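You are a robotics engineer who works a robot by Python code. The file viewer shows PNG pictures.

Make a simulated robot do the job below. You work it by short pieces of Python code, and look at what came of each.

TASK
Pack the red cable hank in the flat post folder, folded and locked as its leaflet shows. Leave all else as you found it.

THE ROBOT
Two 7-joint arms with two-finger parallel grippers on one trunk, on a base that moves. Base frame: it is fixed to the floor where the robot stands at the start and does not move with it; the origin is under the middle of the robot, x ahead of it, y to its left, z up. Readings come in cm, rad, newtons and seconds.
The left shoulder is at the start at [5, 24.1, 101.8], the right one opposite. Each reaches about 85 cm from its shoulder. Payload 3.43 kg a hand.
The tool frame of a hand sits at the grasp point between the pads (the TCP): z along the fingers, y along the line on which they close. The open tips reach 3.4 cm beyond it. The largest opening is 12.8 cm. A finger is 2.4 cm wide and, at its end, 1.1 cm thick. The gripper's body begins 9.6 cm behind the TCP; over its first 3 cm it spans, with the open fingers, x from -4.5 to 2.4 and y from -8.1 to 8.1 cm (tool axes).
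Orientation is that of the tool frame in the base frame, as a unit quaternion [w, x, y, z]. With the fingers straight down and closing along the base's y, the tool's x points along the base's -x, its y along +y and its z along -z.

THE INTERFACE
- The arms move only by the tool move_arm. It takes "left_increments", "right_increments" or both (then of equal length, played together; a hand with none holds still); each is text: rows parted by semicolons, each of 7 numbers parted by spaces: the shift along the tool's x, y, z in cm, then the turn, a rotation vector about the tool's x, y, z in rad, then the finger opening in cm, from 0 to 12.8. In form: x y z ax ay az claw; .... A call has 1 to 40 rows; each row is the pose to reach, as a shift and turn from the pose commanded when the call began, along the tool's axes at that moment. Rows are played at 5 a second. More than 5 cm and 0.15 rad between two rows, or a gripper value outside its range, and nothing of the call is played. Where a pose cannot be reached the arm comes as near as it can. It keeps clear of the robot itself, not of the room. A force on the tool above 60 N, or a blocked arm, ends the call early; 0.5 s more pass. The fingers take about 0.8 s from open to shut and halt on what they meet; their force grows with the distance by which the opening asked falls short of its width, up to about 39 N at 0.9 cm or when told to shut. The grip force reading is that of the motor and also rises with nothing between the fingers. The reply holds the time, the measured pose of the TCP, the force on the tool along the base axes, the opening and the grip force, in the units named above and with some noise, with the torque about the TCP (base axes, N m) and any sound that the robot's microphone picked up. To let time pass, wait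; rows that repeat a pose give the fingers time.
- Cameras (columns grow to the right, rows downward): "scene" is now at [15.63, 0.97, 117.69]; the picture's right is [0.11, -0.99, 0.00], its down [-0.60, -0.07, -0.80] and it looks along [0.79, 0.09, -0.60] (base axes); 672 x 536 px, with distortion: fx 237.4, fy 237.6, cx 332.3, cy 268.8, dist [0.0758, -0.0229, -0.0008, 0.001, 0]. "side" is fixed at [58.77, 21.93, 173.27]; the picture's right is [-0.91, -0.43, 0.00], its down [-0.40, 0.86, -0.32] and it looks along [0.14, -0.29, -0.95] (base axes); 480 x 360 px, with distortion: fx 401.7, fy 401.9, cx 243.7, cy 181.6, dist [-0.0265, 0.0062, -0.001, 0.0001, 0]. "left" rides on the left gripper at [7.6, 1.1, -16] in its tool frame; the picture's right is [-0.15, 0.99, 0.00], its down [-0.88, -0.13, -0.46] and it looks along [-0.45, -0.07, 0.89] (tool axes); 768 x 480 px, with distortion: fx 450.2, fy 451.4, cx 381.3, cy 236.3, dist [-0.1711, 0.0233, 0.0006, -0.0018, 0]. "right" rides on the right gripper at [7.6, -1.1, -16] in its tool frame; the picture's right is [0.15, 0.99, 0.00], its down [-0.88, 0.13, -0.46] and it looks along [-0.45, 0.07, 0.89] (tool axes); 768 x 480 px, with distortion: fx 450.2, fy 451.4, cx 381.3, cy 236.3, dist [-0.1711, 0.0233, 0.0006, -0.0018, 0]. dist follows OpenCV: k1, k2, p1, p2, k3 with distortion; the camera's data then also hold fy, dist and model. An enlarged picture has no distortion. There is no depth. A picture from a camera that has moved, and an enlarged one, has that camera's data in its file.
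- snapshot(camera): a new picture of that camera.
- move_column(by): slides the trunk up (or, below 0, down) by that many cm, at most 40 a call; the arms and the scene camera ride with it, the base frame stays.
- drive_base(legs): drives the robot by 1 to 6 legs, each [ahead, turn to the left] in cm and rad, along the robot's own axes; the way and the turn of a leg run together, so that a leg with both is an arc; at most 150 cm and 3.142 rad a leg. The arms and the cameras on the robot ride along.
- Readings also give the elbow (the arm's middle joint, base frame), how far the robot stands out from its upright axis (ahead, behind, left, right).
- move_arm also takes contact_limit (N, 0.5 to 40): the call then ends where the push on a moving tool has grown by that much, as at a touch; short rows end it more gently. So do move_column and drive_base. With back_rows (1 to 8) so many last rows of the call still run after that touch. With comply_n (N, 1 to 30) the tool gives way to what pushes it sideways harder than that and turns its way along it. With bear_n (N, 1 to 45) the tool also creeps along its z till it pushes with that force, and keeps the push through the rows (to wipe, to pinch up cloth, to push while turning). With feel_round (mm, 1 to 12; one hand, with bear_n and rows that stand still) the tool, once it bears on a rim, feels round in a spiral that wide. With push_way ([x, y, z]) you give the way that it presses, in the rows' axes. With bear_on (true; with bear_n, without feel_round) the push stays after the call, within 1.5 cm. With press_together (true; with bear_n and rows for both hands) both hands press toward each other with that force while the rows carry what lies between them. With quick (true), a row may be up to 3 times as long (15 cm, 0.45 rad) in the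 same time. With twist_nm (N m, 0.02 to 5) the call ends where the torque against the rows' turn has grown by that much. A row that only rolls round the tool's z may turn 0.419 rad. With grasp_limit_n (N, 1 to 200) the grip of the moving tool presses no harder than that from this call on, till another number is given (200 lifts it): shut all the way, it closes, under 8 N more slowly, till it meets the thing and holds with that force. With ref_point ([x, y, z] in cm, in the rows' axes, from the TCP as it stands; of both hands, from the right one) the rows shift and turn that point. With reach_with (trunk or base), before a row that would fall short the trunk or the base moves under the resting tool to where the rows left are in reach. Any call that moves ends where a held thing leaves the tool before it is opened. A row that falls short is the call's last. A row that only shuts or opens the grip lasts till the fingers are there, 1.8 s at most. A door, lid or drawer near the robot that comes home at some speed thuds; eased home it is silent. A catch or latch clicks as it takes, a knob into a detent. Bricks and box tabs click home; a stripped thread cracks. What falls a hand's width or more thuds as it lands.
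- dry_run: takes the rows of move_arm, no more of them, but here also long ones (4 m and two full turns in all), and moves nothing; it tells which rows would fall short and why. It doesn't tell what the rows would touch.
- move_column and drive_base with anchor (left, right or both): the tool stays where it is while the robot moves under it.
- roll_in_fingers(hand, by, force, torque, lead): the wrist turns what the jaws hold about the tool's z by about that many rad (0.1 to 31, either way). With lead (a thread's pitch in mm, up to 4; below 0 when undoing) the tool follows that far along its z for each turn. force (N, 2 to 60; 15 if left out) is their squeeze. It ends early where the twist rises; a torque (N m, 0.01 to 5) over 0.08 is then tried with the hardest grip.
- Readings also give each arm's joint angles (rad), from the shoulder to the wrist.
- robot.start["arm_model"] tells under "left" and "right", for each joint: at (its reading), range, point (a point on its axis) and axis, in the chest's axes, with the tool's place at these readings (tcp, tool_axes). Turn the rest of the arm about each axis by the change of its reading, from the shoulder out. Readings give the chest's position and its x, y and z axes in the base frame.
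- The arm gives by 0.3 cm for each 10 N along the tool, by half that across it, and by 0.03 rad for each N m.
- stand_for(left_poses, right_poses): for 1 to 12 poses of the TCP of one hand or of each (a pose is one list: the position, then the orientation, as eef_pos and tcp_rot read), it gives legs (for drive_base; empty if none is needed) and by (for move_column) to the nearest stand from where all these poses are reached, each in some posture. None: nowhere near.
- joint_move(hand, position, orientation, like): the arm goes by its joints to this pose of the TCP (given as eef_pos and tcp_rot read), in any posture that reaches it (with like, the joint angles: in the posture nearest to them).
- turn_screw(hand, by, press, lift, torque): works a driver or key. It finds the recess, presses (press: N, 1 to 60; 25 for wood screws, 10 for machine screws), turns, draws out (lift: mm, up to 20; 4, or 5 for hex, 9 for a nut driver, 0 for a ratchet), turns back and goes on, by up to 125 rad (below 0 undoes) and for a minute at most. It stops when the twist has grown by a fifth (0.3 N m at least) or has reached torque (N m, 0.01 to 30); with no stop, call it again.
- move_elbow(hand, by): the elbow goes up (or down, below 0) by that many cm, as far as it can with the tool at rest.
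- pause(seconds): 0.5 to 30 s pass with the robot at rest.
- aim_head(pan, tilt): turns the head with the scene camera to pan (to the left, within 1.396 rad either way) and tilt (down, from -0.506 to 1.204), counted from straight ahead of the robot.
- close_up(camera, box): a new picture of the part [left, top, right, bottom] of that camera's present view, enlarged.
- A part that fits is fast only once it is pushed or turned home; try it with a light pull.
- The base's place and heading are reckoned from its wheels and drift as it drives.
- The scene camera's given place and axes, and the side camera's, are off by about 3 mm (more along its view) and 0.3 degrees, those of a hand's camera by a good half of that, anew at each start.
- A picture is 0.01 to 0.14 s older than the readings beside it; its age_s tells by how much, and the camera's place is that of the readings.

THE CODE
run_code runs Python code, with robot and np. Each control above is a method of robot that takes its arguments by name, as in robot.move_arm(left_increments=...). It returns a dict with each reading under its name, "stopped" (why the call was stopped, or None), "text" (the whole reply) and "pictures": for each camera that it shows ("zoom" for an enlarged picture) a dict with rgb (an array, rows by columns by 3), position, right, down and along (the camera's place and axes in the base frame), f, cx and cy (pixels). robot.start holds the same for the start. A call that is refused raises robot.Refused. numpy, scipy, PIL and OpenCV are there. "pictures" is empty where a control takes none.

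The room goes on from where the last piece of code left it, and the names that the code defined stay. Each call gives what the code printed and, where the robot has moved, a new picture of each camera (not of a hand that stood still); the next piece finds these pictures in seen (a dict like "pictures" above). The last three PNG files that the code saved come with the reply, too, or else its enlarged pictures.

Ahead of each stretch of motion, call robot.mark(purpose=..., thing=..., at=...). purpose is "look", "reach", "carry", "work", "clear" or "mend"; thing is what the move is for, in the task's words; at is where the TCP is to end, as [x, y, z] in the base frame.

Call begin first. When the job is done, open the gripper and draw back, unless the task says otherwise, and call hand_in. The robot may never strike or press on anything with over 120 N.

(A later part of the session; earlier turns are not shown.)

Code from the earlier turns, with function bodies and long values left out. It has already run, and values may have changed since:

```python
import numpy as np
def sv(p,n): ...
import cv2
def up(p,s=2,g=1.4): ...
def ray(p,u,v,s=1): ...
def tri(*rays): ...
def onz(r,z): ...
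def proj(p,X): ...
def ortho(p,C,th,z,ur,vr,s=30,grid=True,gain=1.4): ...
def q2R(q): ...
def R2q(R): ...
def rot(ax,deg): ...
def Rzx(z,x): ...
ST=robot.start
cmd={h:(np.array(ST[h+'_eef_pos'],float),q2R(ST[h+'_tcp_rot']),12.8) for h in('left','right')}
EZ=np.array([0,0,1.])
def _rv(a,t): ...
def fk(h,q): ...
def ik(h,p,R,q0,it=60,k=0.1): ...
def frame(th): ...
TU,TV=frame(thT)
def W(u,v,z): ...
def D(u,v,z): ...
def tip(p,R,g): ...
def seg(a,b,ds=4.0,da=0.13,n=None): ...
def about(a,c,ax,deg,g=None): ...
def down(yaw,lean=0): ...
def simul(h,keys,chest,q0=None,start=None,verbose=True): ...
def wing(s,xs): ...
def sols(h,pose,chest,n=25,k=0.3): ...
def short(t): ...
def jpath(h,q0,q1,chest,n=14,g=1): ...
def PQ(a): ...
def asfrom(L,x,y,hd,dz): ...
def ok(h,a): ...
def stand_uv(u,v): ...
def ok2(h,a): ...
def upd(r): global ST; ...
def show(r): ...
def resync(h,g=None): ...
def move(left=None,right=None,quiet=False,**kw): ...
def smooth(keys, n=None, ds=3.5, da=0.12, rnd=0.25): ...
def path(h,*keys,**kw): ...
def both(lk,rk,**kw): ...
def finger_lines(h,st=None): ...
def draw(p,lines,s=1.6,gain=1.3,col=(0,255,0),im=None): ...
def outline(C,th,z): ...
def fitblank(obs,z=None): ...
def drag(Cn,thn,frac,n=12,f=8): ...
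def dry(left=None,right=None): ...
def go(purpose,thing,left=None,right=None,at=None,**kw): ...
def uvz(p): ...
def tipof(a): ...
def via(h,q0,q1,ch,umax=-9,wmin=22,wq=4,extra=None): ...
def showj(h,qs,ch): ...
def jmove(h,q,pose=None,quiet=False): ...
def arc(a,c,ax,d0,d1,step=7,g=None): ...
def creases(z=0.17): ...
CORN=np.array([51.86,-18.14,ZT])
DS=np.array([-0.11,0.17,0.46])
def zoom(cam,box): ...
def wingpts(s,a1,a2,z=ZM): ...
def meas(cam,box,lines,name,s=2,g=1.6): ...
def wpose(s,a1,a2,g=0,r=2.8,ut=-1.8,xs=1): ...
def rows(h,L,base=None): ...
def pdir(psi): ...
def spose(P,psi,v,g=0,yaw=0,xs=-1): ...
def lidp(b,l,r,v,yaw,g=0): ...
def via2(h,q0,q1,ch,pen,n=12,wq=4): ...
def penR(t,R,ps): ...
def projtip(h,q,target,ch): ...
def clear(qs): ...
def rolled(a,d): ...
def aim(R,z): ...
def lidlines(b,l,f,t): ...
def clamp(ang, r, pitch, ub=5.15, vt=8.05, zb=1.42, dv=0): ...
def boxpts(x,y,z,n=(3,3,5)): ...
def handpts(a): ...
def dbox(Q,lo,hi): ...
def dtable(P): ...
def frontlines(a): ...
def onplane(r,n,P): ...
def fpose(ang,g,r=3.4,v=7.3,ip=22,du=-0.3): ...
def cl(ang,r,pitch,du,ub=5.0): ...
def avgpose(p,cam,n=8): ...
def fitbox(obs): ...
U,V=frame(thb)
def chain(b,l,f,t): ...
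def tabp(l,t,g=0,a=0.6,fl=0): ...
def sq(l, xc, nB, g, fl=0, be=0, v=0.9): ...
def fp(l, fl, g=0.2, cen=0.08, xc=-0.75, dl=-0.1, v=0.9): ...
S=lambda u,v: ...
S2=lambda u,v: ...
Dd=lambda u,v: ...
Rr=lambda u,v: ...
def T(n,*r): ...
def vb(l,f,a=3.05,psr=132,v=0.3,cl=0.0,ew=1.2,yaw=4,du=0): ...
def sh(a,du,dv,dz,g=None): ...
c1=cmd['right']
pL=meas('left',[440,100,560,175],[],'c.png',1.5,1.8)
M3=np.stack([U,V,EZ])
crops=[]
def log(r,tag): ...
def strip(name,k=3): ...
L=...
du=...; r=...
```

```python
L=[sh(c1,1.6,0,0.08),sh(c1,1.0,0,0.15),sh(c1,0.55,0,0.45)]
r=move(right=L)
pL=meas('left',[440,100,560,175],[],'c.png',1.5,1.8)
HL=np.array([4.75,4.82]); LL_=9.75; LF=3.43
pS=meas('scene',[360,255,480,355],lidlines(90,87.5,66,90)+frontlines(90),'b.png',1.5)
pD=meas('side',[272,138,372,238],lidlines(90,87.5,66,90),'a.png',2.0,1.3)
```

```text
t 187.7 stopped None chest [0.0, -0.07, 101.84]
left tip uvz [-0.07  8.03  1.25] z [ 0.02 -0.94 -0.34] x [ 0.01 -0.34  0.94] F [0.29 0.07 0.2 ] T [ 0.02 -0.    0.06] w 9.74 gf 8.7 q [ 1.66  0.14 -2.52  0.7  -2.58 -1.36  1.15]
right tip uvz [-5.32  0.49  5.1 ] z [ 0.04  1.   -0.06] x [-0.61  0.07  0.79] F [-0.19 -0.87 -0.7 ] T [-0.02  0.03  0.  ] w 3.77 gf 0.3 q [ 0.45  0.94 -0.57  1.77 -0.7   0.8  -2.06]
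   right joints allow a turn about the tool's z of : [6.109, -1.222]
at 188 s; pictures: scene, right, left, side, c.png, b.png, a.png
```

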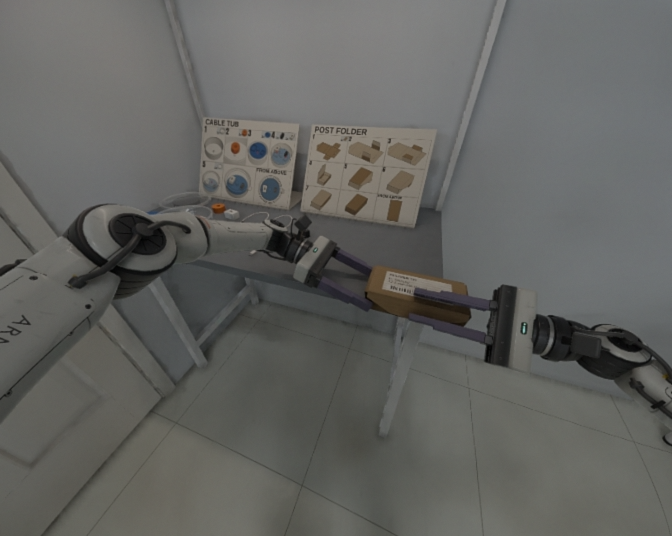

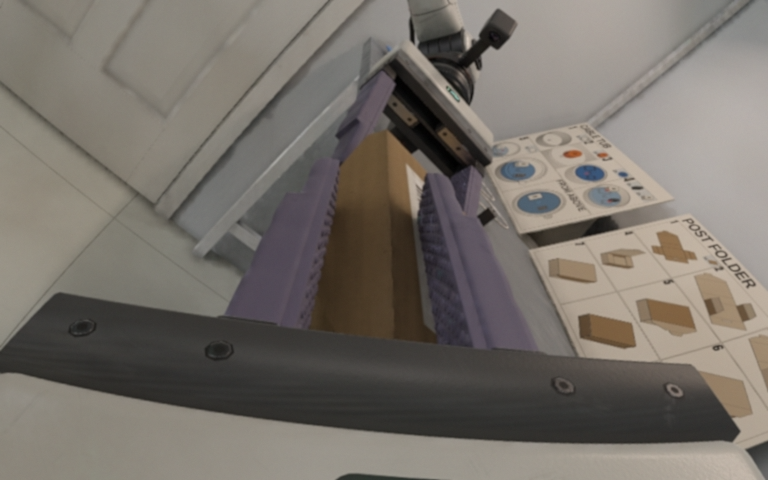

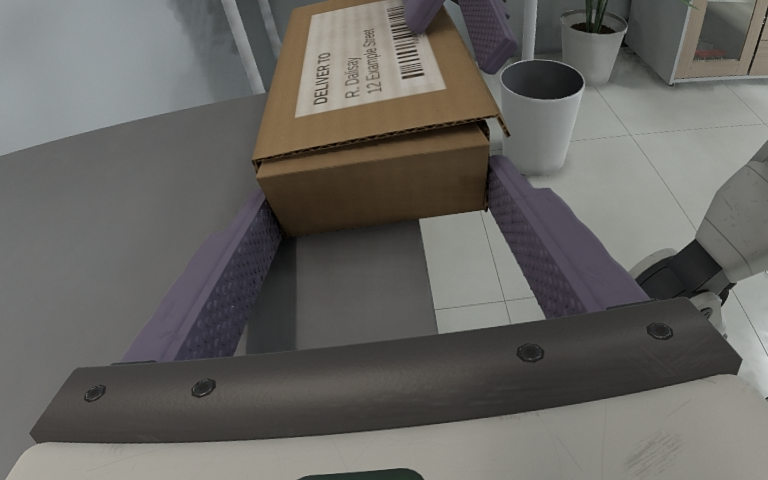

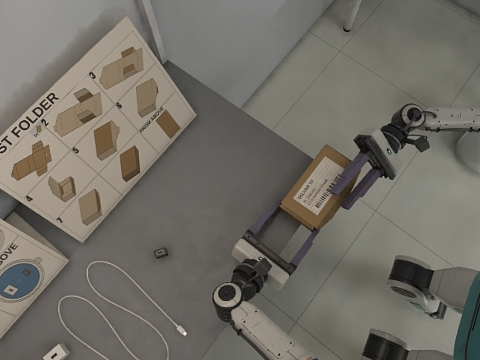

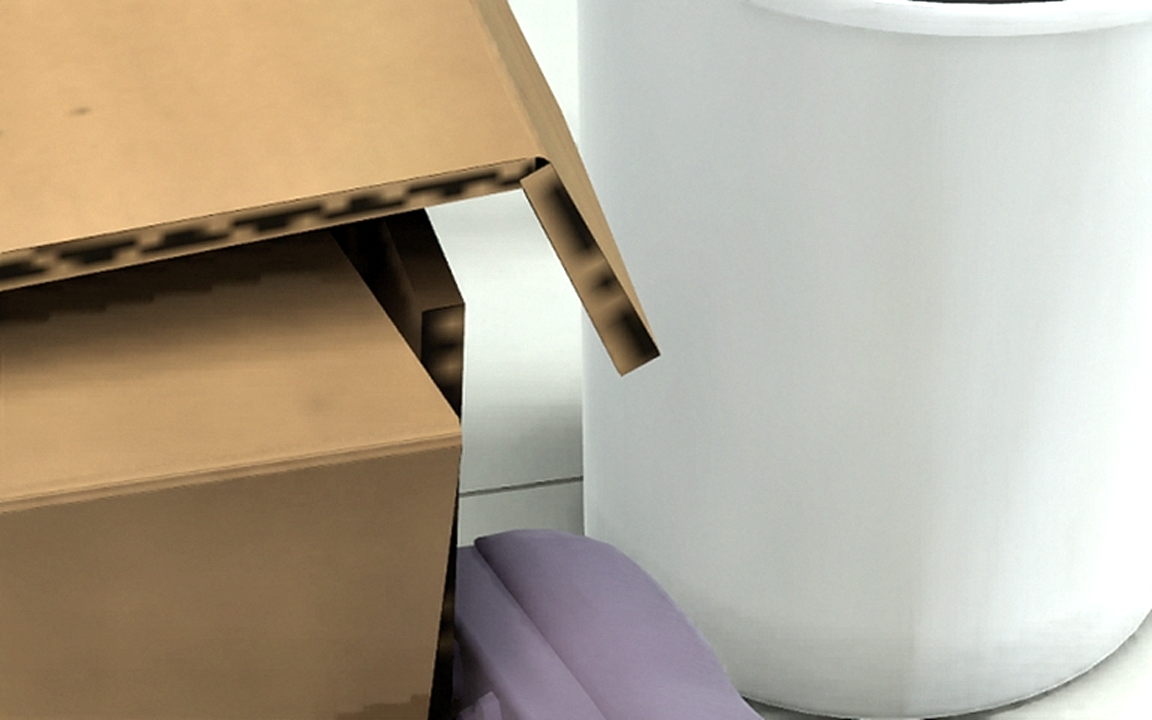

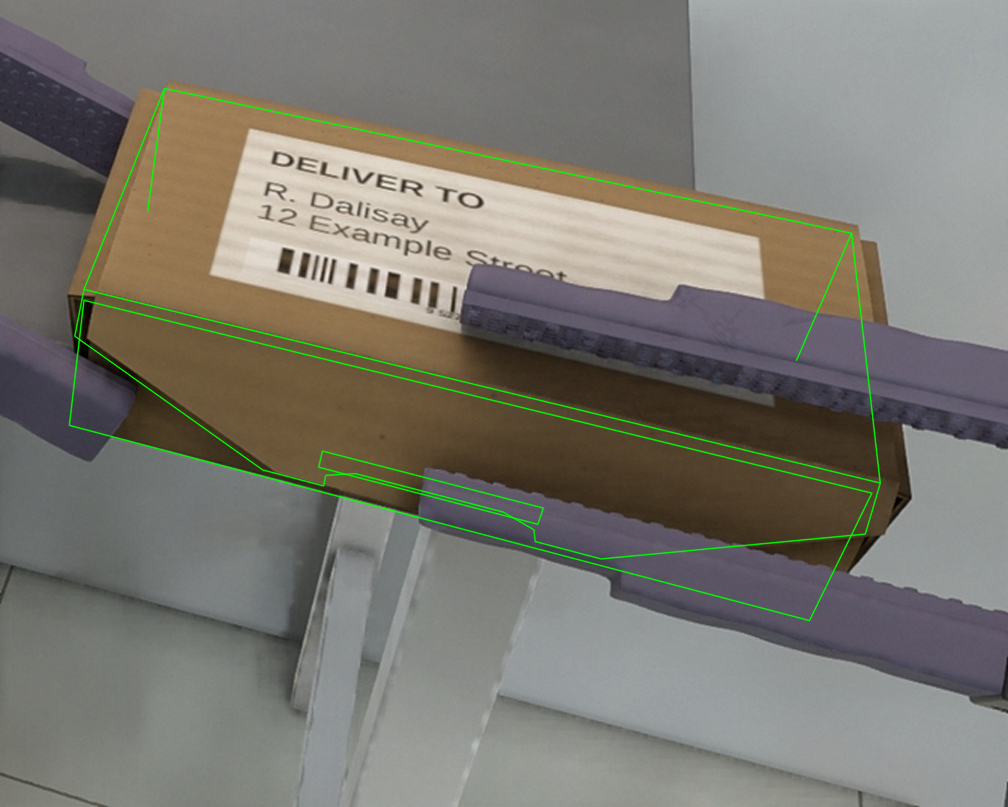

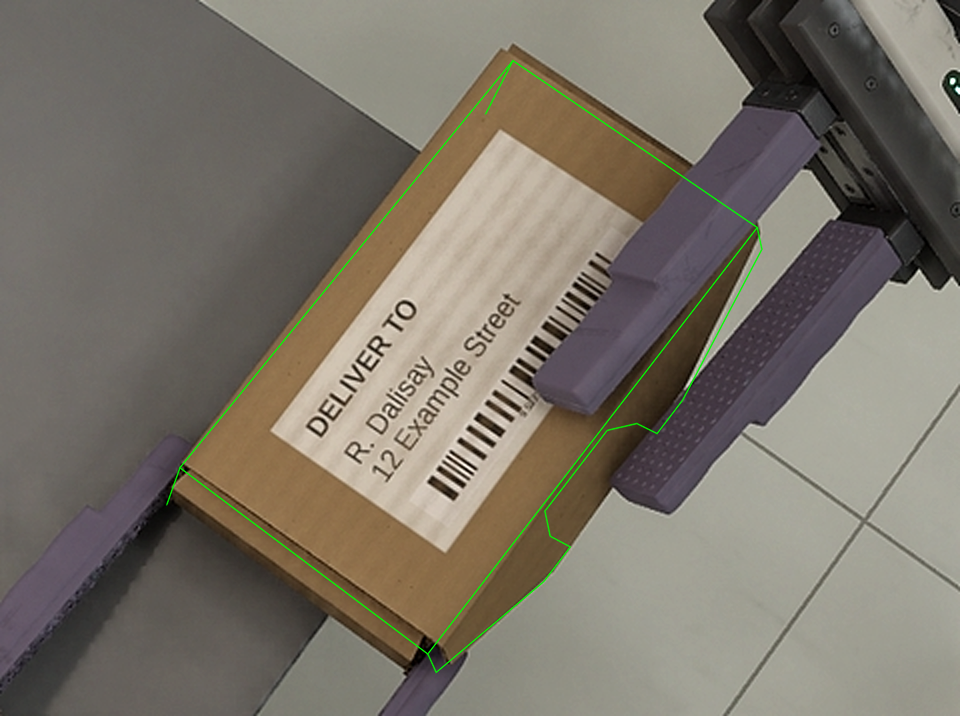

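```python
for n,px in [('hinge',(536,172)),('flap end',(641,366)),('wall out top',(465,304))]:
    print(n,onplane(ray(pL,*px,1.5),V,W(0,9.05,0)))
crops=[]
def fu(r): return (np.array(r['left_wrist_torque'])[2]-0.04)/0.10
r=move(right=[sh(c1,0.8,0,0.41),sh(c1,1.0,0,0.40),sh(c1,1.2,0,0.36)],quiet=True); log(r,1.2)
for du,dz in [(1.45,0.2),(1.6,0.12),(1.72,0.1),(1.84,0.1),(1.96,0.1)]:
    if r['stopped'] or r.get('heard') or fu(r)>(2.3 if du<1.5 else 3.5): break
    r=move(right=[sh(c1,du,0,dz)],quiet=True); log(r,du)
strip('a.png')
```

```text
hinge [-4.93  9.05  5.45]
flap end [-5.44  9.05  4.41]
wall out top [-4.66  9.05  4.85]
1.2 t 188.6 stop None heard None tip [-4.71  0.38  4.97] FR [-1.5  0.7  0.8] TR [ 0.    0.   -0.01] FL [ 0.6 -0.8  0.3] TL [ 0.05 -0.01  0.16] gf 0.4
1.45 t 189.2 stop None heard None tip [-4.5   0.3   4.82] FR [-1.6  0.6  0.3] TR [ 0.01 -0.01  0.07] FL [ 2.4 -0.3  0.1] TL [0.05 0.06 0.19] gf 1.0
1.6 t 189.5 stop None heard None tip [-4.32  0.33  4.79] FR [-1.7  0.8  0.8] TR [0.05 0.01 0.06] FL [ 2.1 -0.1 -0.5] TL [0.03 0.01 0.25] gf 0.4
1.72 t 189.9 stop None heard None tip [-4.37  0.22  4.74] FR [-2.2 -0.4  0.1] TR [0.   0.02 0.07] FL [2.  0.2 0.1] TL [0.05 0.02 0.21] gf 1.0
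1.84 t 190.2 stop None heard click tip [-4.27  0.34  4.78] FR [-2.8 -0.5  1.1] TR [0.04 0.03 0.11] FL [2.5 0.3 0.2] TL [ 0.04 -0.02  0.25] gf 1.1
at 190 s; pictures: scene, right, side, a.png
```

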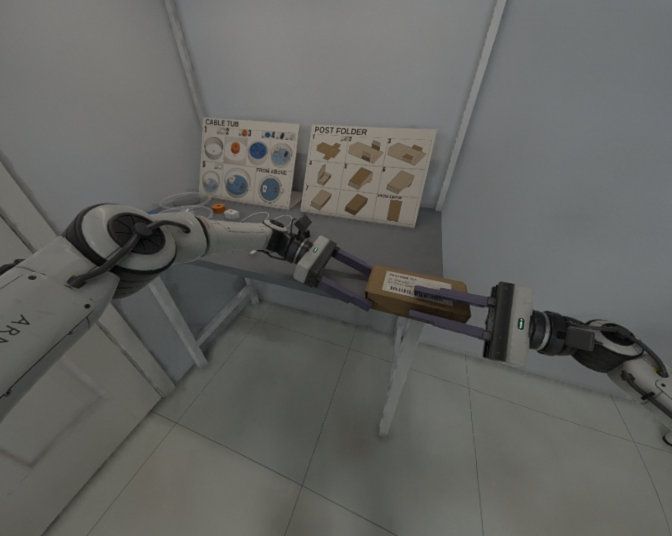

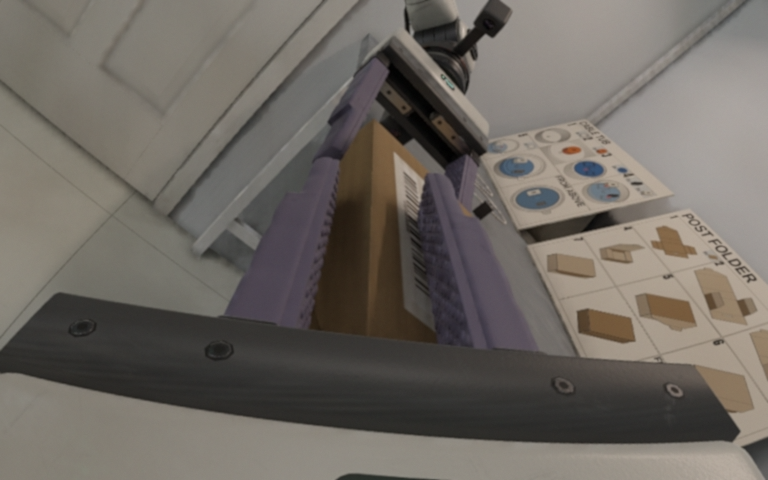

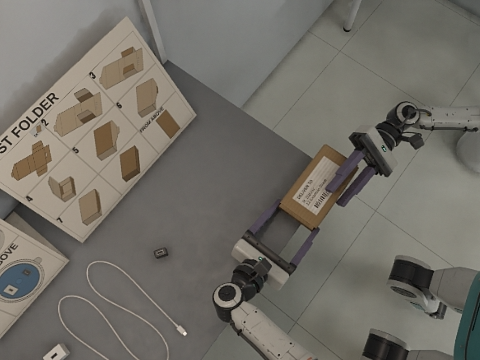

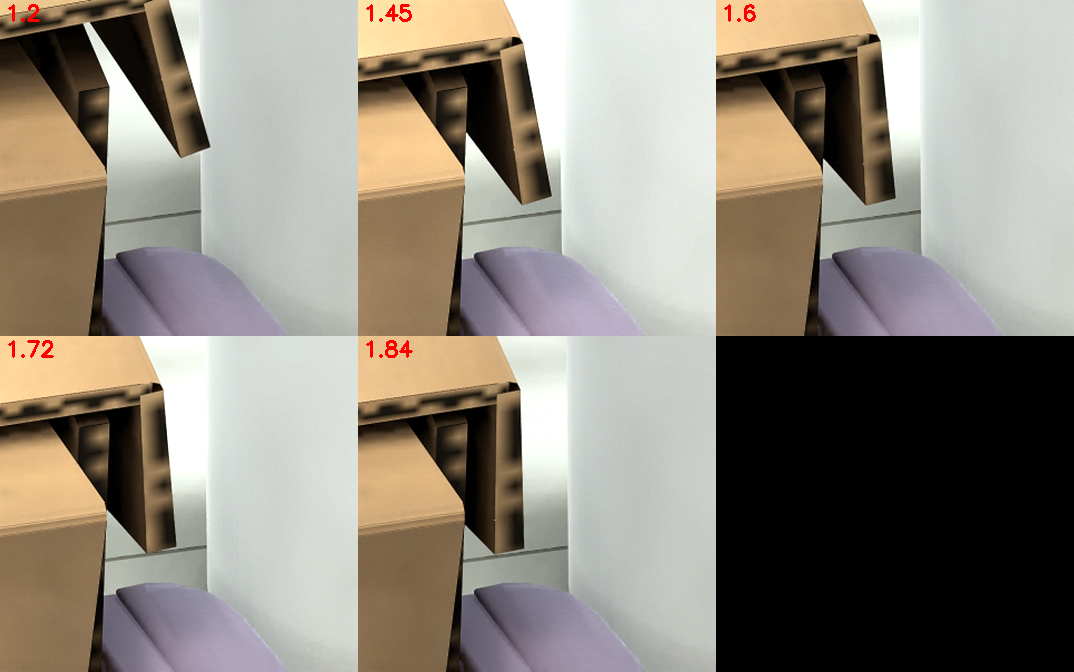

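```python
crops=crops[-1:]
r=move(right=[sh(c1,1.72,0,0.1),sh(c1,1.6,0,0.1),sh(c1,1.45,0,0.1)],quiet=True); log(r,1.45)
r=robot.pause(seconds=0.5); upd(r); log(r,'p')
strip('a.png')
```

```text
1.45 t 191.0 stop None heard None tip [-4.44  0.39  4.84] FR [ 0.5 -0.3  0.3] TR [-0.03 -0.01  0.  ] FL [-0.2  0.4 -0.4] TL [ 0.04  0.01 -0.03] gf 0.3
p t 191.5 stop None heard None tip [-4.46  0.4   4.83] FR [ 0.1 -0.1  0.5] TR [ 0.03 -0.   -0.01] FL [ 0.2 -0.1 -0.4] TL [ 0.03 -0.01  0.02] gf 0.3
at 192 s; pictures: scene, right, side, a.png
```

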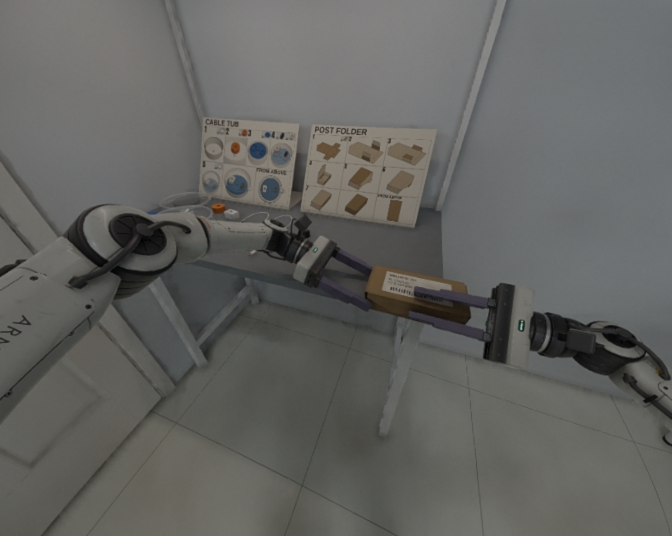

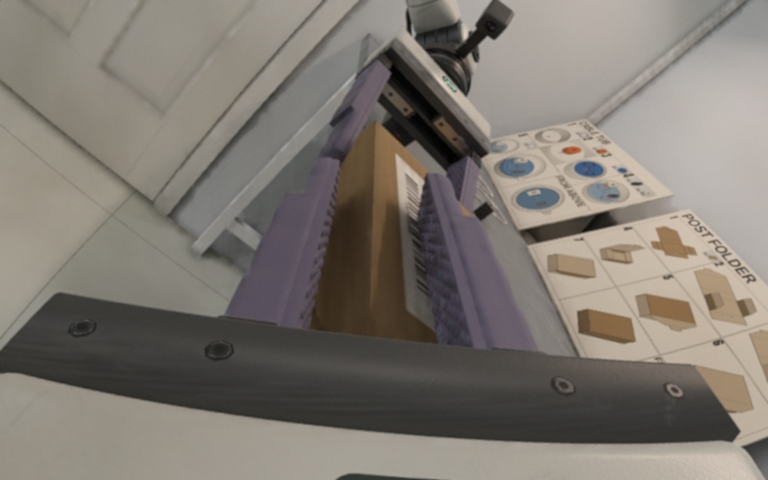

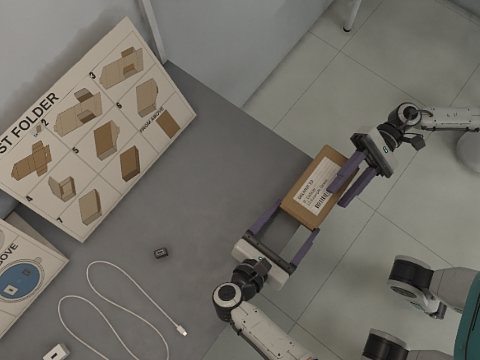

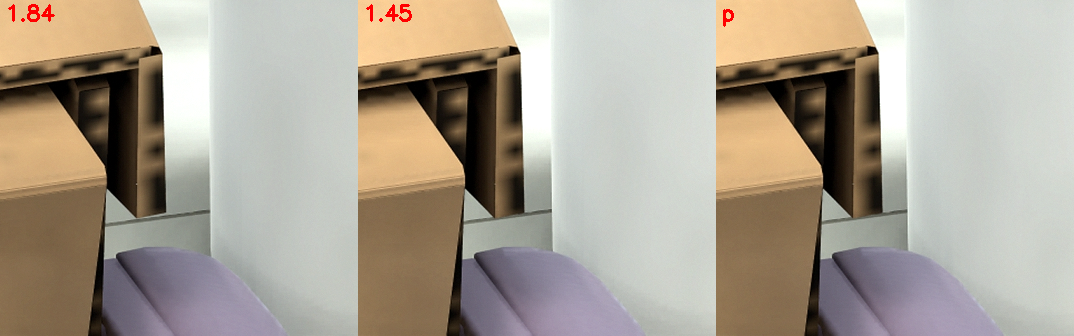

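```python
crops=crops[-1:]
r=go('clear','lid of the post folder',right=[sh(c1,1.38,0,0.25),sh(c1,1.25,0,0.45),sh(c1,1.1,0,0.7)],quiet=True); log(r,'up')
strip('a.png',2)
pL2=meas('left',[240,90,530,272],[],'b.png',1.5,1.5)
pS=meas('scene',[360,255,480,355],[],'c.png',1.5)
```

```text
up t 192.4 stop None heard None tip [-4.76  0.33  5.34] FR [ 0.2  0.9 -0.3] TR [0.01 0.01 0.01] FL [ 0.   0.6 -0.2] TL [ 0.06  0.   -0.02] gf 0.0
at 192 s; pictures: scene, right, side, a.png, b.png, c.png
```

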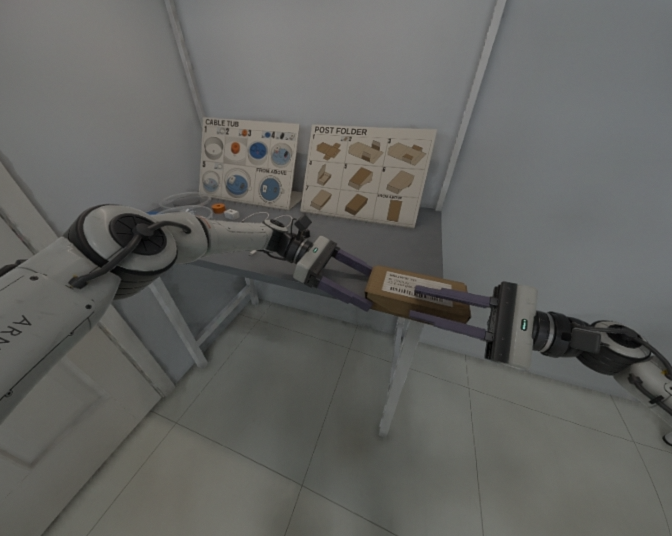

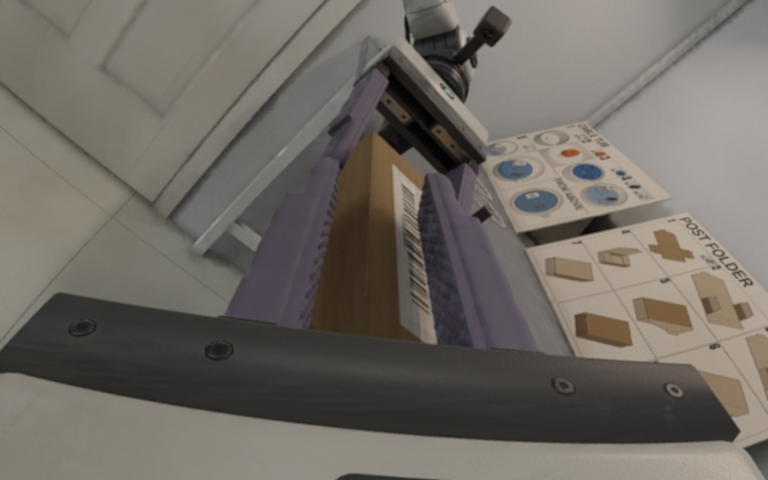

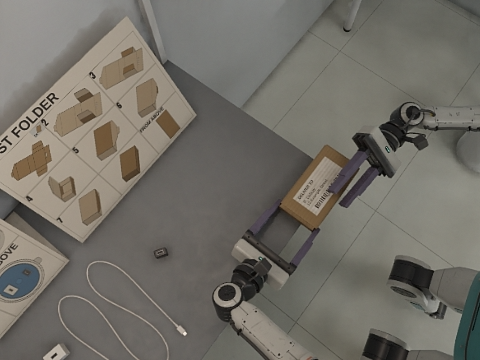

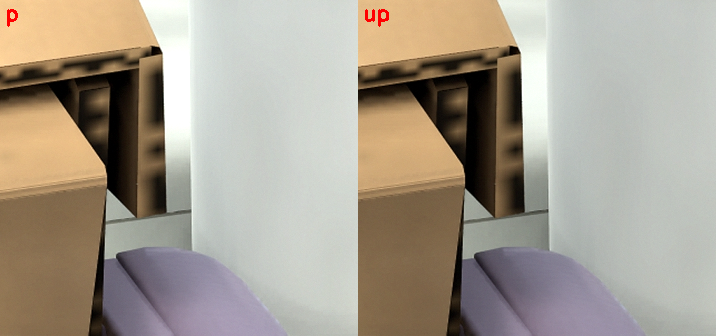

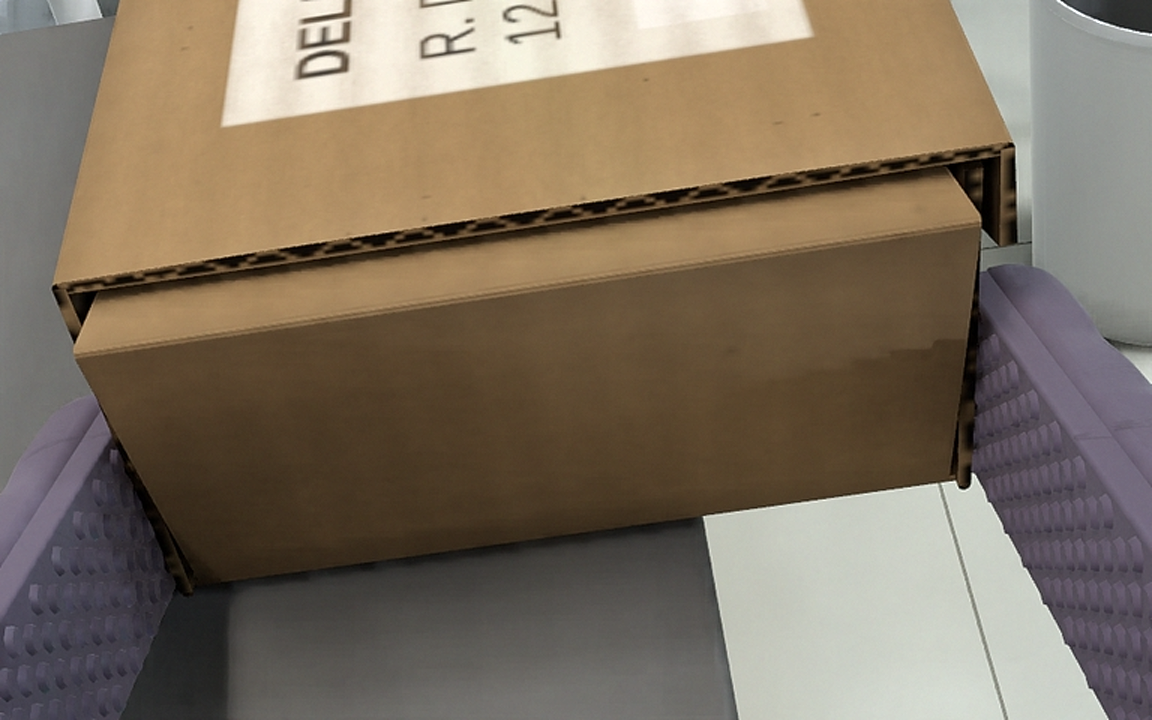

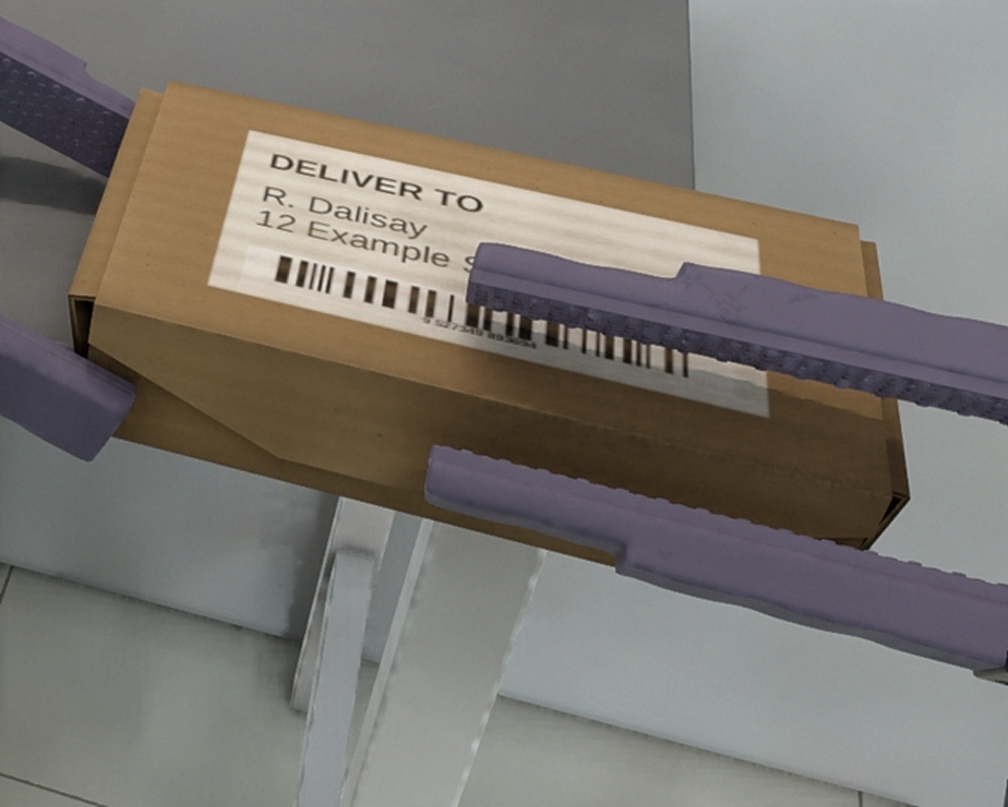

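```python
l0=cmd['left']; print(tipof(l0),l0[2])
ch=np.array(ST['chest position'])
for du,dv,yw in [(4.5,4,0),(5,6,0),(6,6,0),(6,8,0),(6,8,1.5),(6.5,7,6),(7,10,0)]:
    e=about(sh(l0,du,dv,0),W(du,dv,0),EZ,yw)
    print((du,dv,yw),dry(left=seg(l0,e,1.5))['text'][:300].replace('\n',' | '))
    simul('left',[('e',e)],ch)
```

```text
[-0.07  7.93  1.3 ] 0
(4.5, 4, 0) left hand would fall short: row 3, 4, 5 (row 3: the arm is stretched; short by 0.7 cm and 0.0 rad; no clear posture reaches the last pose from here; it does with the base 10.0 cm ahead and 0.0 to the left; it does with the tool turned by [-0.035, -0.175, 0.489] rad about the base axes; with reach_wi
e          [ 1.41  0.   -2.4   0.03 -2.7  -1.68  1.32] err 2.9 worst 2.9 elb [35. 23. 95.] wr [65. 23. 91.]
(5, 6, 0) left hand would fall short: row 3, 4, 5, 6 (row 3: the arm is stretched; short by 0.6 cm and 0.0 rad; no clear posture reaches the last pose from here; it does with the base 10.0 cm ahead and 0.0 to the left; it does with the tool turned by [-0.035, -0.175, 0.489] rad about the base axes; with reach
e          [ 1.41  0.03 -2.4   0.04 -2.7  -1.7   1.3 ] err 3.9 worst 3.9 elb [35. 24. 95.] wr [65. 25. 91.]
(6, 6, 0) left hand would fall short: row 3, 4, 5, 6 (row 3: joint 4 at its end (1 is at the shoulder); short by 1.2 cm and 0.0 rad; no clear posture reaches the last pose from here; it does with the base 10.0 cm ahead and 0.0 to the left; it does with the tool turned by [-0.035, -0.175, 0.489] rad about the 
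e          [ 1.43  0.04 -2.4   0.09 -2.7  -1.66  1.3 ] err 4.8 worst 4.8 elb [36. 24. 96.] wr [65. 25. 91.]
(6, 8, 0) left hand would fall short: row 3, 4, 5, 6, 7 (row 3: joint 4 at its end (1 is at the shoulder); short by 0.9 cm and 0.0 rad; no clear posture reaches the last pose from here; it does with the base 10.0 cm ahead and 0.0 to the left; it does with the tool turned by [-0.035, -0.175, 0.489] rad about t
e          [ 1.41  0.05 -2.4   0.03 -2.7  -1.72  1.3 ] err 5.4 worst 5.4 elb [35. 24. 95.] wr [65. 27. 91.]
(6, 8, 1.5) left hand would fall short: row 3, 4, 5, 6, 7 (row 3: the arm is stretched; short by 0.4 cm and 0.0 rad; no clear posture reaches the last pose from here; it does with the base 10.0 cm ahead and 0.0 to the left; it does with the tool turned by [-0.035, -0.175, 0.489] rad about the base axes; with re
e          [ 1.41  0.06 -2.4   0.05 -2.69 -1.7   1.3 ] err 4.5 worst 4.5 elb [35. 25. 96.] wr [65. 27. 91.]
(6.5, 7, 6) left hand would fall short: row 4, 5, 6 (row 4: the arm is stretched; short by 0.8 cm and 0.0 rad; no clear posture reaches the last pose from here; it does with the base 10.0 cm ahead and 0.0 to the left; it does with the tool turned by [-0.017, -0.175, 0.489] rad about the base axes; with reach_wi
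e          [ 1.51  0.15 -2.4   0.33 -2.69 -1.49  1.27] err 2.4 worst 2.4 elb [36. 27. 99.] wr [65. 26. 91.]
(7, 10, 0) left hand would fall short: row 3, 4, 5, 6, 7, 8, 9 (row 3: the arm is stretched; short by 0.6 cm and 0.0 rad; no clear posture reaches the last pose from here; it does with the base 20.0 cm ahead and 0.0 to the left; it does with the tool turned by [-0.035, -0.175, 0.489] rad about the base axes; w
e          [ 1.52  0.18 -2.41  0.33 -2.71 -1.6   1.22] err 7.2 worst 7.2 elb [36. 28. 99.] wr [65. 28. 92.]
at 192 s; pictures: scene, side
```

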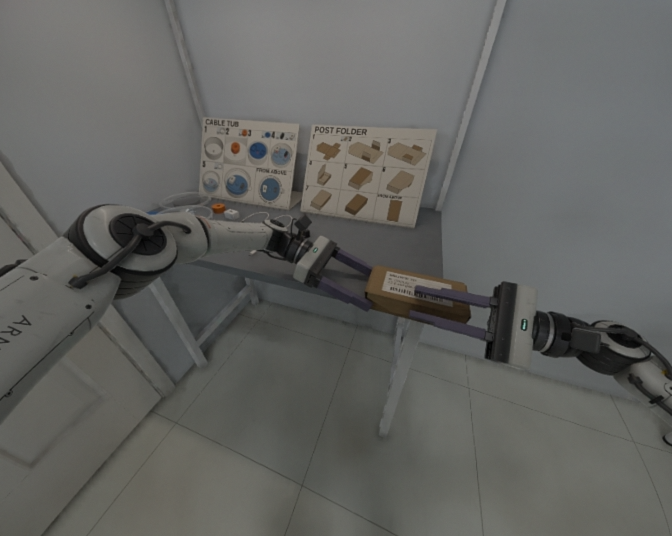

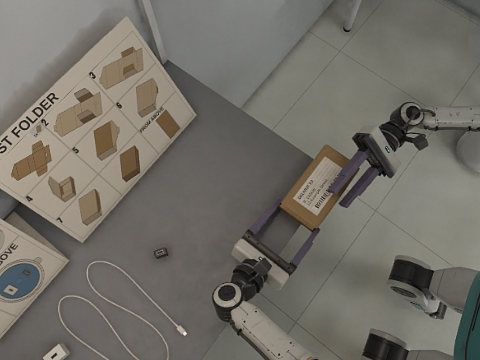

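```python
p0=dict(robot.start['pictures']['side']); p0['position']=np.array(p0['position'])+DS
def rect(du,dv,yw):
    Q=rot(EZ,yw); return np.array([W(du,dv,0)+Q@(a*U+b*V) for a,b in[(-5,-9.3),(5,-9.3),(5,9.3),(-5,9.3),(-5,-9.3)]])
for du,dv,yw in [(6,6,12),(6.5,6,14),(6.5,6.5,16),(7,6.5,18)]:
    e=about(sh(l0,du,dv,0),W(du,dv,0),EZ,yw)
    print((du,dv,yw),dry(left=seg(l0,e,1.5))['text'][:100].replace('\n',' | '),'in from edges',((rect(du,dv,yw)-CORN)@TU).min().round(1),((rect(du,dv,yw)-CORN)@TV).min().round(1))
    simul('left',[('e',e)],ch)
    P=handpts((e[0],e[1],9.8)); print('  min z',[x[:,2].min().round(1) for x in P],'xmax',[x[:,0].max().round(1) for x in P],'ymax',[x[:,1].max().round(1) for x in P])
sv(draw(p0,[rect(0,0,0),rect(6.5,6,14)],2.2,1.3),'a.png')
```

```text
(6, 6, 12) every row is in reach in from edges 1.1 2.6
e          [ 1.61  0.25 -2.4   0.66 -2.67 -1.25  1.22] err 0.0 worst 0.0 elb [ 35.  30. 102.] wr [63. 26. 91.]
  min z [np.float64(80.1), np.float64(82.1)] xmax [np.float64(69.3), np.float64(70.9)] ymax [np.float64(13.2), np.float64(31.9)]
(6.5, 6, 14) every row is in reach in from edges 1.3 2.4
e          [ 1.64  0.28 -2.4   0.73 -2.66 -1.18  1.21] err 0.0 worst 0.0 elb [ 35.  31. 102.] wr [62. 26. 91.]
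  min z [np.float64(80.1), np.float64(82.1)] xmax [np.float64(69.2), np.float64(70.5)] ymax [np.float64(13.1), np.float64(31.8)]
(6.5, 6.5, 16) every row is in reach in from edges 1.1 2.9
e          [ 1.67  0.32 -2.4   0.84 -2.65 -1.11  1.19] err 0.0 worst 0.0 elb [ 35.  33. 103.] wr [61. 26. 91.]
  min z [np.float64(80.1), np.float64(82.1)] xmax [np.float64(68.9), np.float64(70.0)] ymax [np.float64(13.8), np.float64(32.4)]
(7, 6.5, 18) every row is in reach in from edges 1.3 2.8
e          [ 1.69  0.34 -2.4   0.9  -2.63 -1.05  1.18] err 0.0 worst 0.0 elb [ 35.  33. 104.] wr [61. 26. 91.]
  min z [np.float64(80.1), np.float64(82.1)] xmax [np.float64(69.0), np.float64(69.8)] ymax [np.float64(13.8), np.float64(32.4)]
at 192 s; pictures: scene, side, a.png
```

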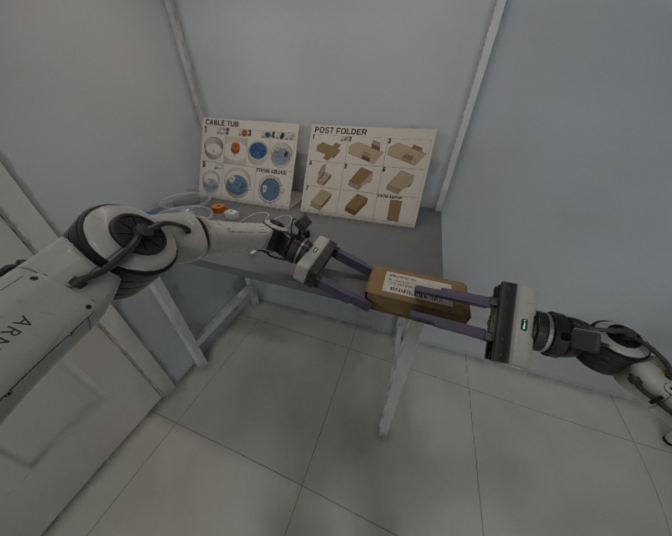

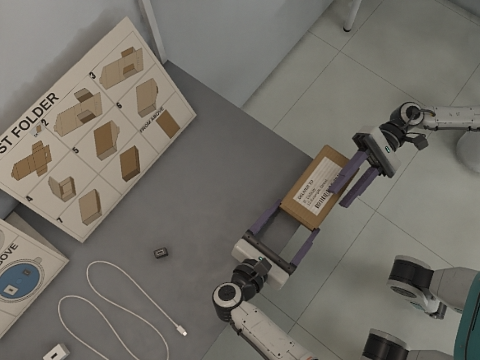

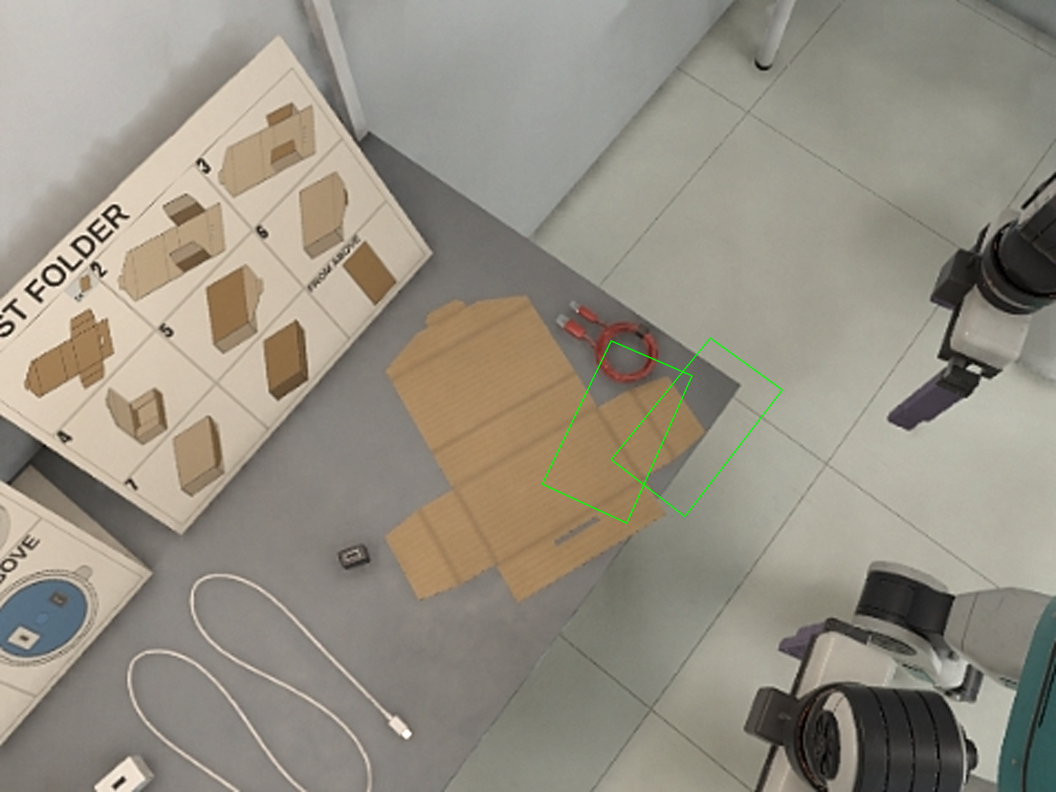

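```python
DU,DV,YW=6.8,6.5,14
n=12; t=np.arange(1,n+1)/n; s=t-np.sin(2*np.pi*t)/(2*np.pi)
lift=np.clip(np.minimum(t/0.25,(1-t)/0.2),0,1)*0.35
LLf=[about(sh(l0,DU*a,DV*a,z),W(DU*a,DV*a,0),EZ,YW*a) for a,z in zip(s,lift)]
Qn=rot(EZ,YW); Un,Vn,Cn=Qn@U,Qn@V,W(DU,DV,0)
r0=cmd['right']
rw=tip(Cn-12.2*Vn+3.6*EZ,Rzx(Vn,EZ),r0[2])
LR=smooth([r0,sh(r0,-0.2,-4.5,0.5),rw],n=n,rnd=0.3)
for a,x in zip(s,LR):
    Q=rot(EZ,YW*a); P=np.vstack(handpts(x))-W(DU*a,DV*a,0)
    print(round(a,2),tipof(x),'box',round(dbox(np.stack([P@(Q@U),P@(Q@V),P@EZ],1),(-5.1,-10,0),(5,10,4.95)),2),'table',[round(dtable(P),1) for P in handpts(x)])
print(dry(LLf,LR)['text'])
```

```text
0.0 [-4.91 -1.35  5.55] box 0.64 table [np.float64(5.4), np.float64(9.2)]
0.03 [-4.89 -2.99  5.71] box 0.82 table [np.float64(5.5), np.float64(10.7)]
0.09 [-4.26 -4.06  5.71] box 0.76 table [np.float64(5.1), np.float64(11.5)]
0.2 [-2.83 -4.35  5.49] box 0.33 table [np.float64(4.2), np.float64(11.4)]
0.34 [-1.11 -4.48  5.2 ] box 0.01 table [np.float64(3.3), np.float64(11.4)]
0.5 [ 0.68 -4.61  4.91] box -0.39 table [np.float64(2.6), np.float64(11.4)]
0.66 [ 2.47 -4.75  4.63] box -0.85 table [np.float64(2.5), np.float64(11.4)]
0.8 [ 4.19 -4.88  4.37] box -0.28 table [np.float64(2.5), np.float64(11.1)]
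0.91 [ 5.78 -5.01  4.14] box 0.33 table [np.float64(2.4), np.float64(10.7)]
0.97 [ 7.22 -5.13  3.94] box 1.03 table [np.float64(2.4), np.float64(10.3)]
1.0 [ 8.52 -5.23  3.76] box 1.61 table [np.float64(2.4), np.float64(10.0)]
1.0 [ 9.75 -5.34  3.6 ] box 2.1 table [np.float64(2.4), np.float64(9.8)]
right hand would fall short: row 11, 12 (row 11: the arm is stretched; short by 1.3 cm and 0.052 rad; no clear posture reaches the last pose from here; it does with the base 10.0 cm ahead and 0.0 to the left; it does with the tool turned by [0.0, 0.0, -0.524] rad about the base axes; with reach_with the robot looks for a place from which the rows are in reach)
at 192 s; pictures: scene, side
```

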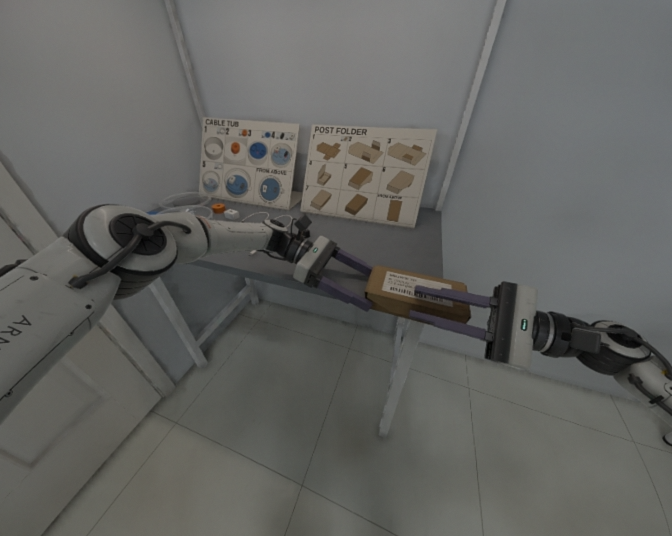

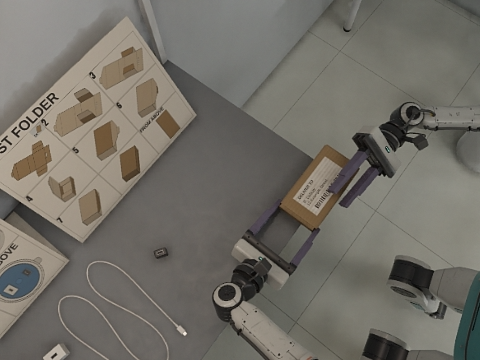

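```python
zr=np.cos(np.radians(28))*Vn+np.sin(np.radians(28))*Un-0.10*EZ
RR=Rzx(zr,EZ)
rw=tip(Cn-0.5*Un-13.0*Vn+3.9*EZ,RR,0.0)
LR=smooth([r0,sh(r0,-0.3,-6.5,0.8),rw],n=n+1,rnd=0.3)
ok=True
for a,z,x in zip(np.r_[s,1],np.r_[lift,0],LR):
    Q=rot(EZ,YW*a); P=np.vstack(handpts(x))-W(DU*a,DV*a,z)
    d=dbox(np.stack([P@(Q@U),P@(Q@V),P@EZ],1),(-5.1,-10,0),(5,10,4.95)); ok&=d>0.45
    print(round(a,2),tipof(x),round(x[2],1),'box',round(d,2),'table',[float(round(dtable(P),1)) for P in handpts(x)])
print(dry(LLf,LR)['text'],ok)
if ok:
    r=go('carry','post folder',left=LLf,right=LR,at=LLf[-1][0])
    pL2=meas('left',[240,90,530,272],[],'b.png',1.2,1.5)
    pS=meas('scene',[320,230,450,335],[],'c.png',1.5)
```

```text
0.0 [-4.91 -1.35  5.57] 3.9 box 0.64 table [5.4, 9.2]
0.03 [-4.99 -3.09  5.78] 3.9 box 0.82 table [5.6, 10.8]
0.09 [-5.   -4.89  6.  ] 3.9 box 0.91 table [5.8, 12.5]
0.2 [-4.35 -6.02  6.04] 3.7 box 0.82 table [5.5, 13.4]
0.34 [-2.83 -6.19  5.84] 3.3 box 0.37 table [4.5, 13.4]
0.5 [-1.08 -6.19  5.58] 2.8 box -0.15 table [3.6, 13.2]
0.66 [ 0.7  -6.19  5.32] 2.3 box 0.13 table [3.3, 13.1]
0.8 [ 2.45 -6.2   5.05] 1.9 box 0.72 table [3.3, 12.6]
0.91 [ 4.11 -6.2   4.79] 1.4 box 1.03 table [3.2, 12.0]
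0.97 [ 5.63 -6.21  4.54] 1.0 box 1.11 table [3.1, 11.5]
1.0 [ 7.01 -6.22  4.31] 0.7 box 1.54 table [3.0, 11.1]
1.0 [ 8.27 -6.23  4.1 ] 0.3 box 1.94 table [2.8, 10.8]
1.0 [ 9.46 -6.23  3.9 ] 0.0 box 2.29 table [2.7, 10.6]
every row is in reach False
at 192 s; pictures: scene, side
```

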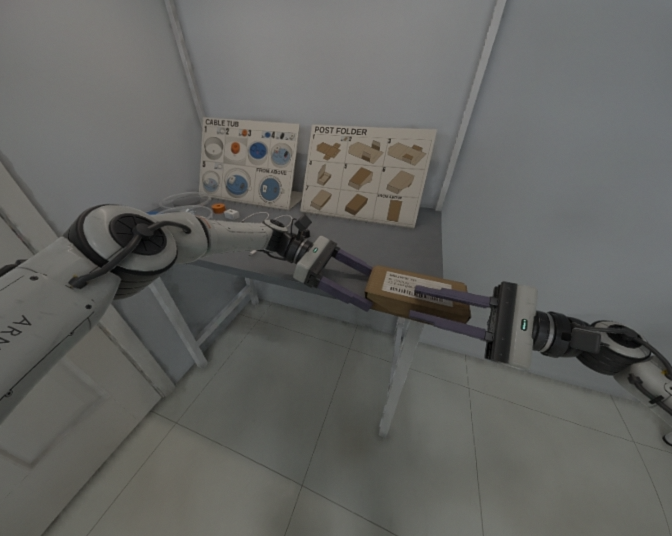

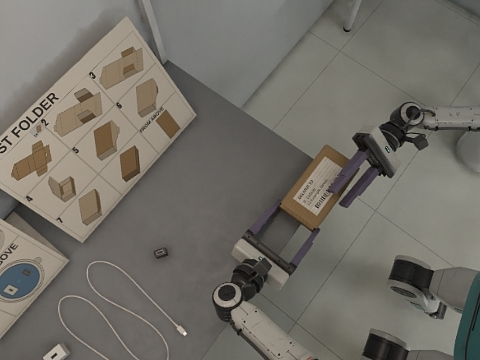

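```python
LR=smooth([r0,sh(r0,-0.4,-9.3,0.8),rw],n=n+2,rnd=0.3)
ok=True
for a,z,x in zip(np.r_[s,1,1],np.r_[lift,0,0],LR):
    Q=rot(EZ,YW*a); P=np.vstack(handpts(x)+handpts((x[0],x[1],3.9)))-W(DU*a,DV*a,z)
    d=dbox(np.stack([P@(Q@U),P@(Q@V),P@EZ],1),(-5.1,-10,0),(5,10,4.95)); ok&=d>0.45
    print(round(a,2),tipof(x),round(x[2],1),'box',round(d,2),'table',[float(round(dtable(P),1)) for P in handpts(x)])
print(dry(LLf,LR)['text'],ok)
if ok:
    r=go('carry','post folder',left=LLf,right=LR,at=LLf[-1][0])
    pL2=meas('left',[240,90,530,272],[],'b.png',1.5,1.5)
    pS=meas('scene',[320,230,450,335],[],'c.png',1.5)
```

```text
0.0 [-4.9  -1.39  5.51] 3.9 box 0.64 table [5.4, 9.2]
0.03 [-4.98 -3.16  5.66] 3.9 box 0.7 table [5.6, 10.8]
0.09 [-5.06 -5.07  5.83] 3.9 box 0.75 table [5.8, 12.6]
0.2 [-5.15 -7.15  6.01] 3.9 box 0.93 table [6.0, 14.6]
0.34 [-4.65 -8.56  6.06] 3.7 box 1.06 table [5.9, 15.8]
0.5 [-3.13 -8.6   5.87] 3.3 box 1.54 table [5.0, 15.7]
0.66 [-1.29 -8.24  5.6 ] 2.8 box 2.0 table [3.9, 15.2]
0.8 [ 0.55 -7.9   5.33] 2.4 box 2.47 table [3.5, 14.7]
0.91 [ 2.33 -7.56  5.06] 1.9 box 2.62 table [3.3, 13.9]
0.97 [ 4.   -7.25  4.8 ] 1.4 box 2.53 table [3.2, 13.0]
1.0 [ 5.53 -6.96  4.55] 1.0 box 2.07 table [3.1, 12.2]
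1.0 [ 6.93 -6.7   4.32] 0.7 box 1.5 table [3.0, 11.6]
1.0 [ 8.23 -6.46  4.11] 0.3 box 1.34 table [2.8, 11.0]
1.0 [ 9.46 -6.23  3.9 ] 0.0 box 1.38 table [2.7, 10.6]
every row is in reach True
t 195.8 stopped None chest [-0.01, 0.03, 101.68]
left tip uvz [ 4.96 14.15  1.11] z [ 0.24 -0.91 -0.34] x [ 0.09 -0.33  0.94] F [ 0.15 -0.17 -0.6 ] T [-0.    0.02  0.04] w 9.74 gf 8.6 q [ 1.66  0.23 -2.53  0.68 -2.52 -1.24  1.19]
right tip uvz [ 9.4  -6.17  3.87] z [ 0.24  0.97 -0.1 ] x [0.02 0.09 1.  ] F [-0.32  0.85  0.1 ] T [ 0.01 -0.04 -0.02] w 0.0 gf 30.0 q [ 0.74  0.89 -0.71  1.28 -0.64  0.91 -1.49]
   left joints allow a turn about the tool's z of : [4.189, -1.745]
   right joints allow a turn about the tool's z of : [5.236, -1.745]
at 196 s; pictures: scene, right, left, side, b.png, c.png
```

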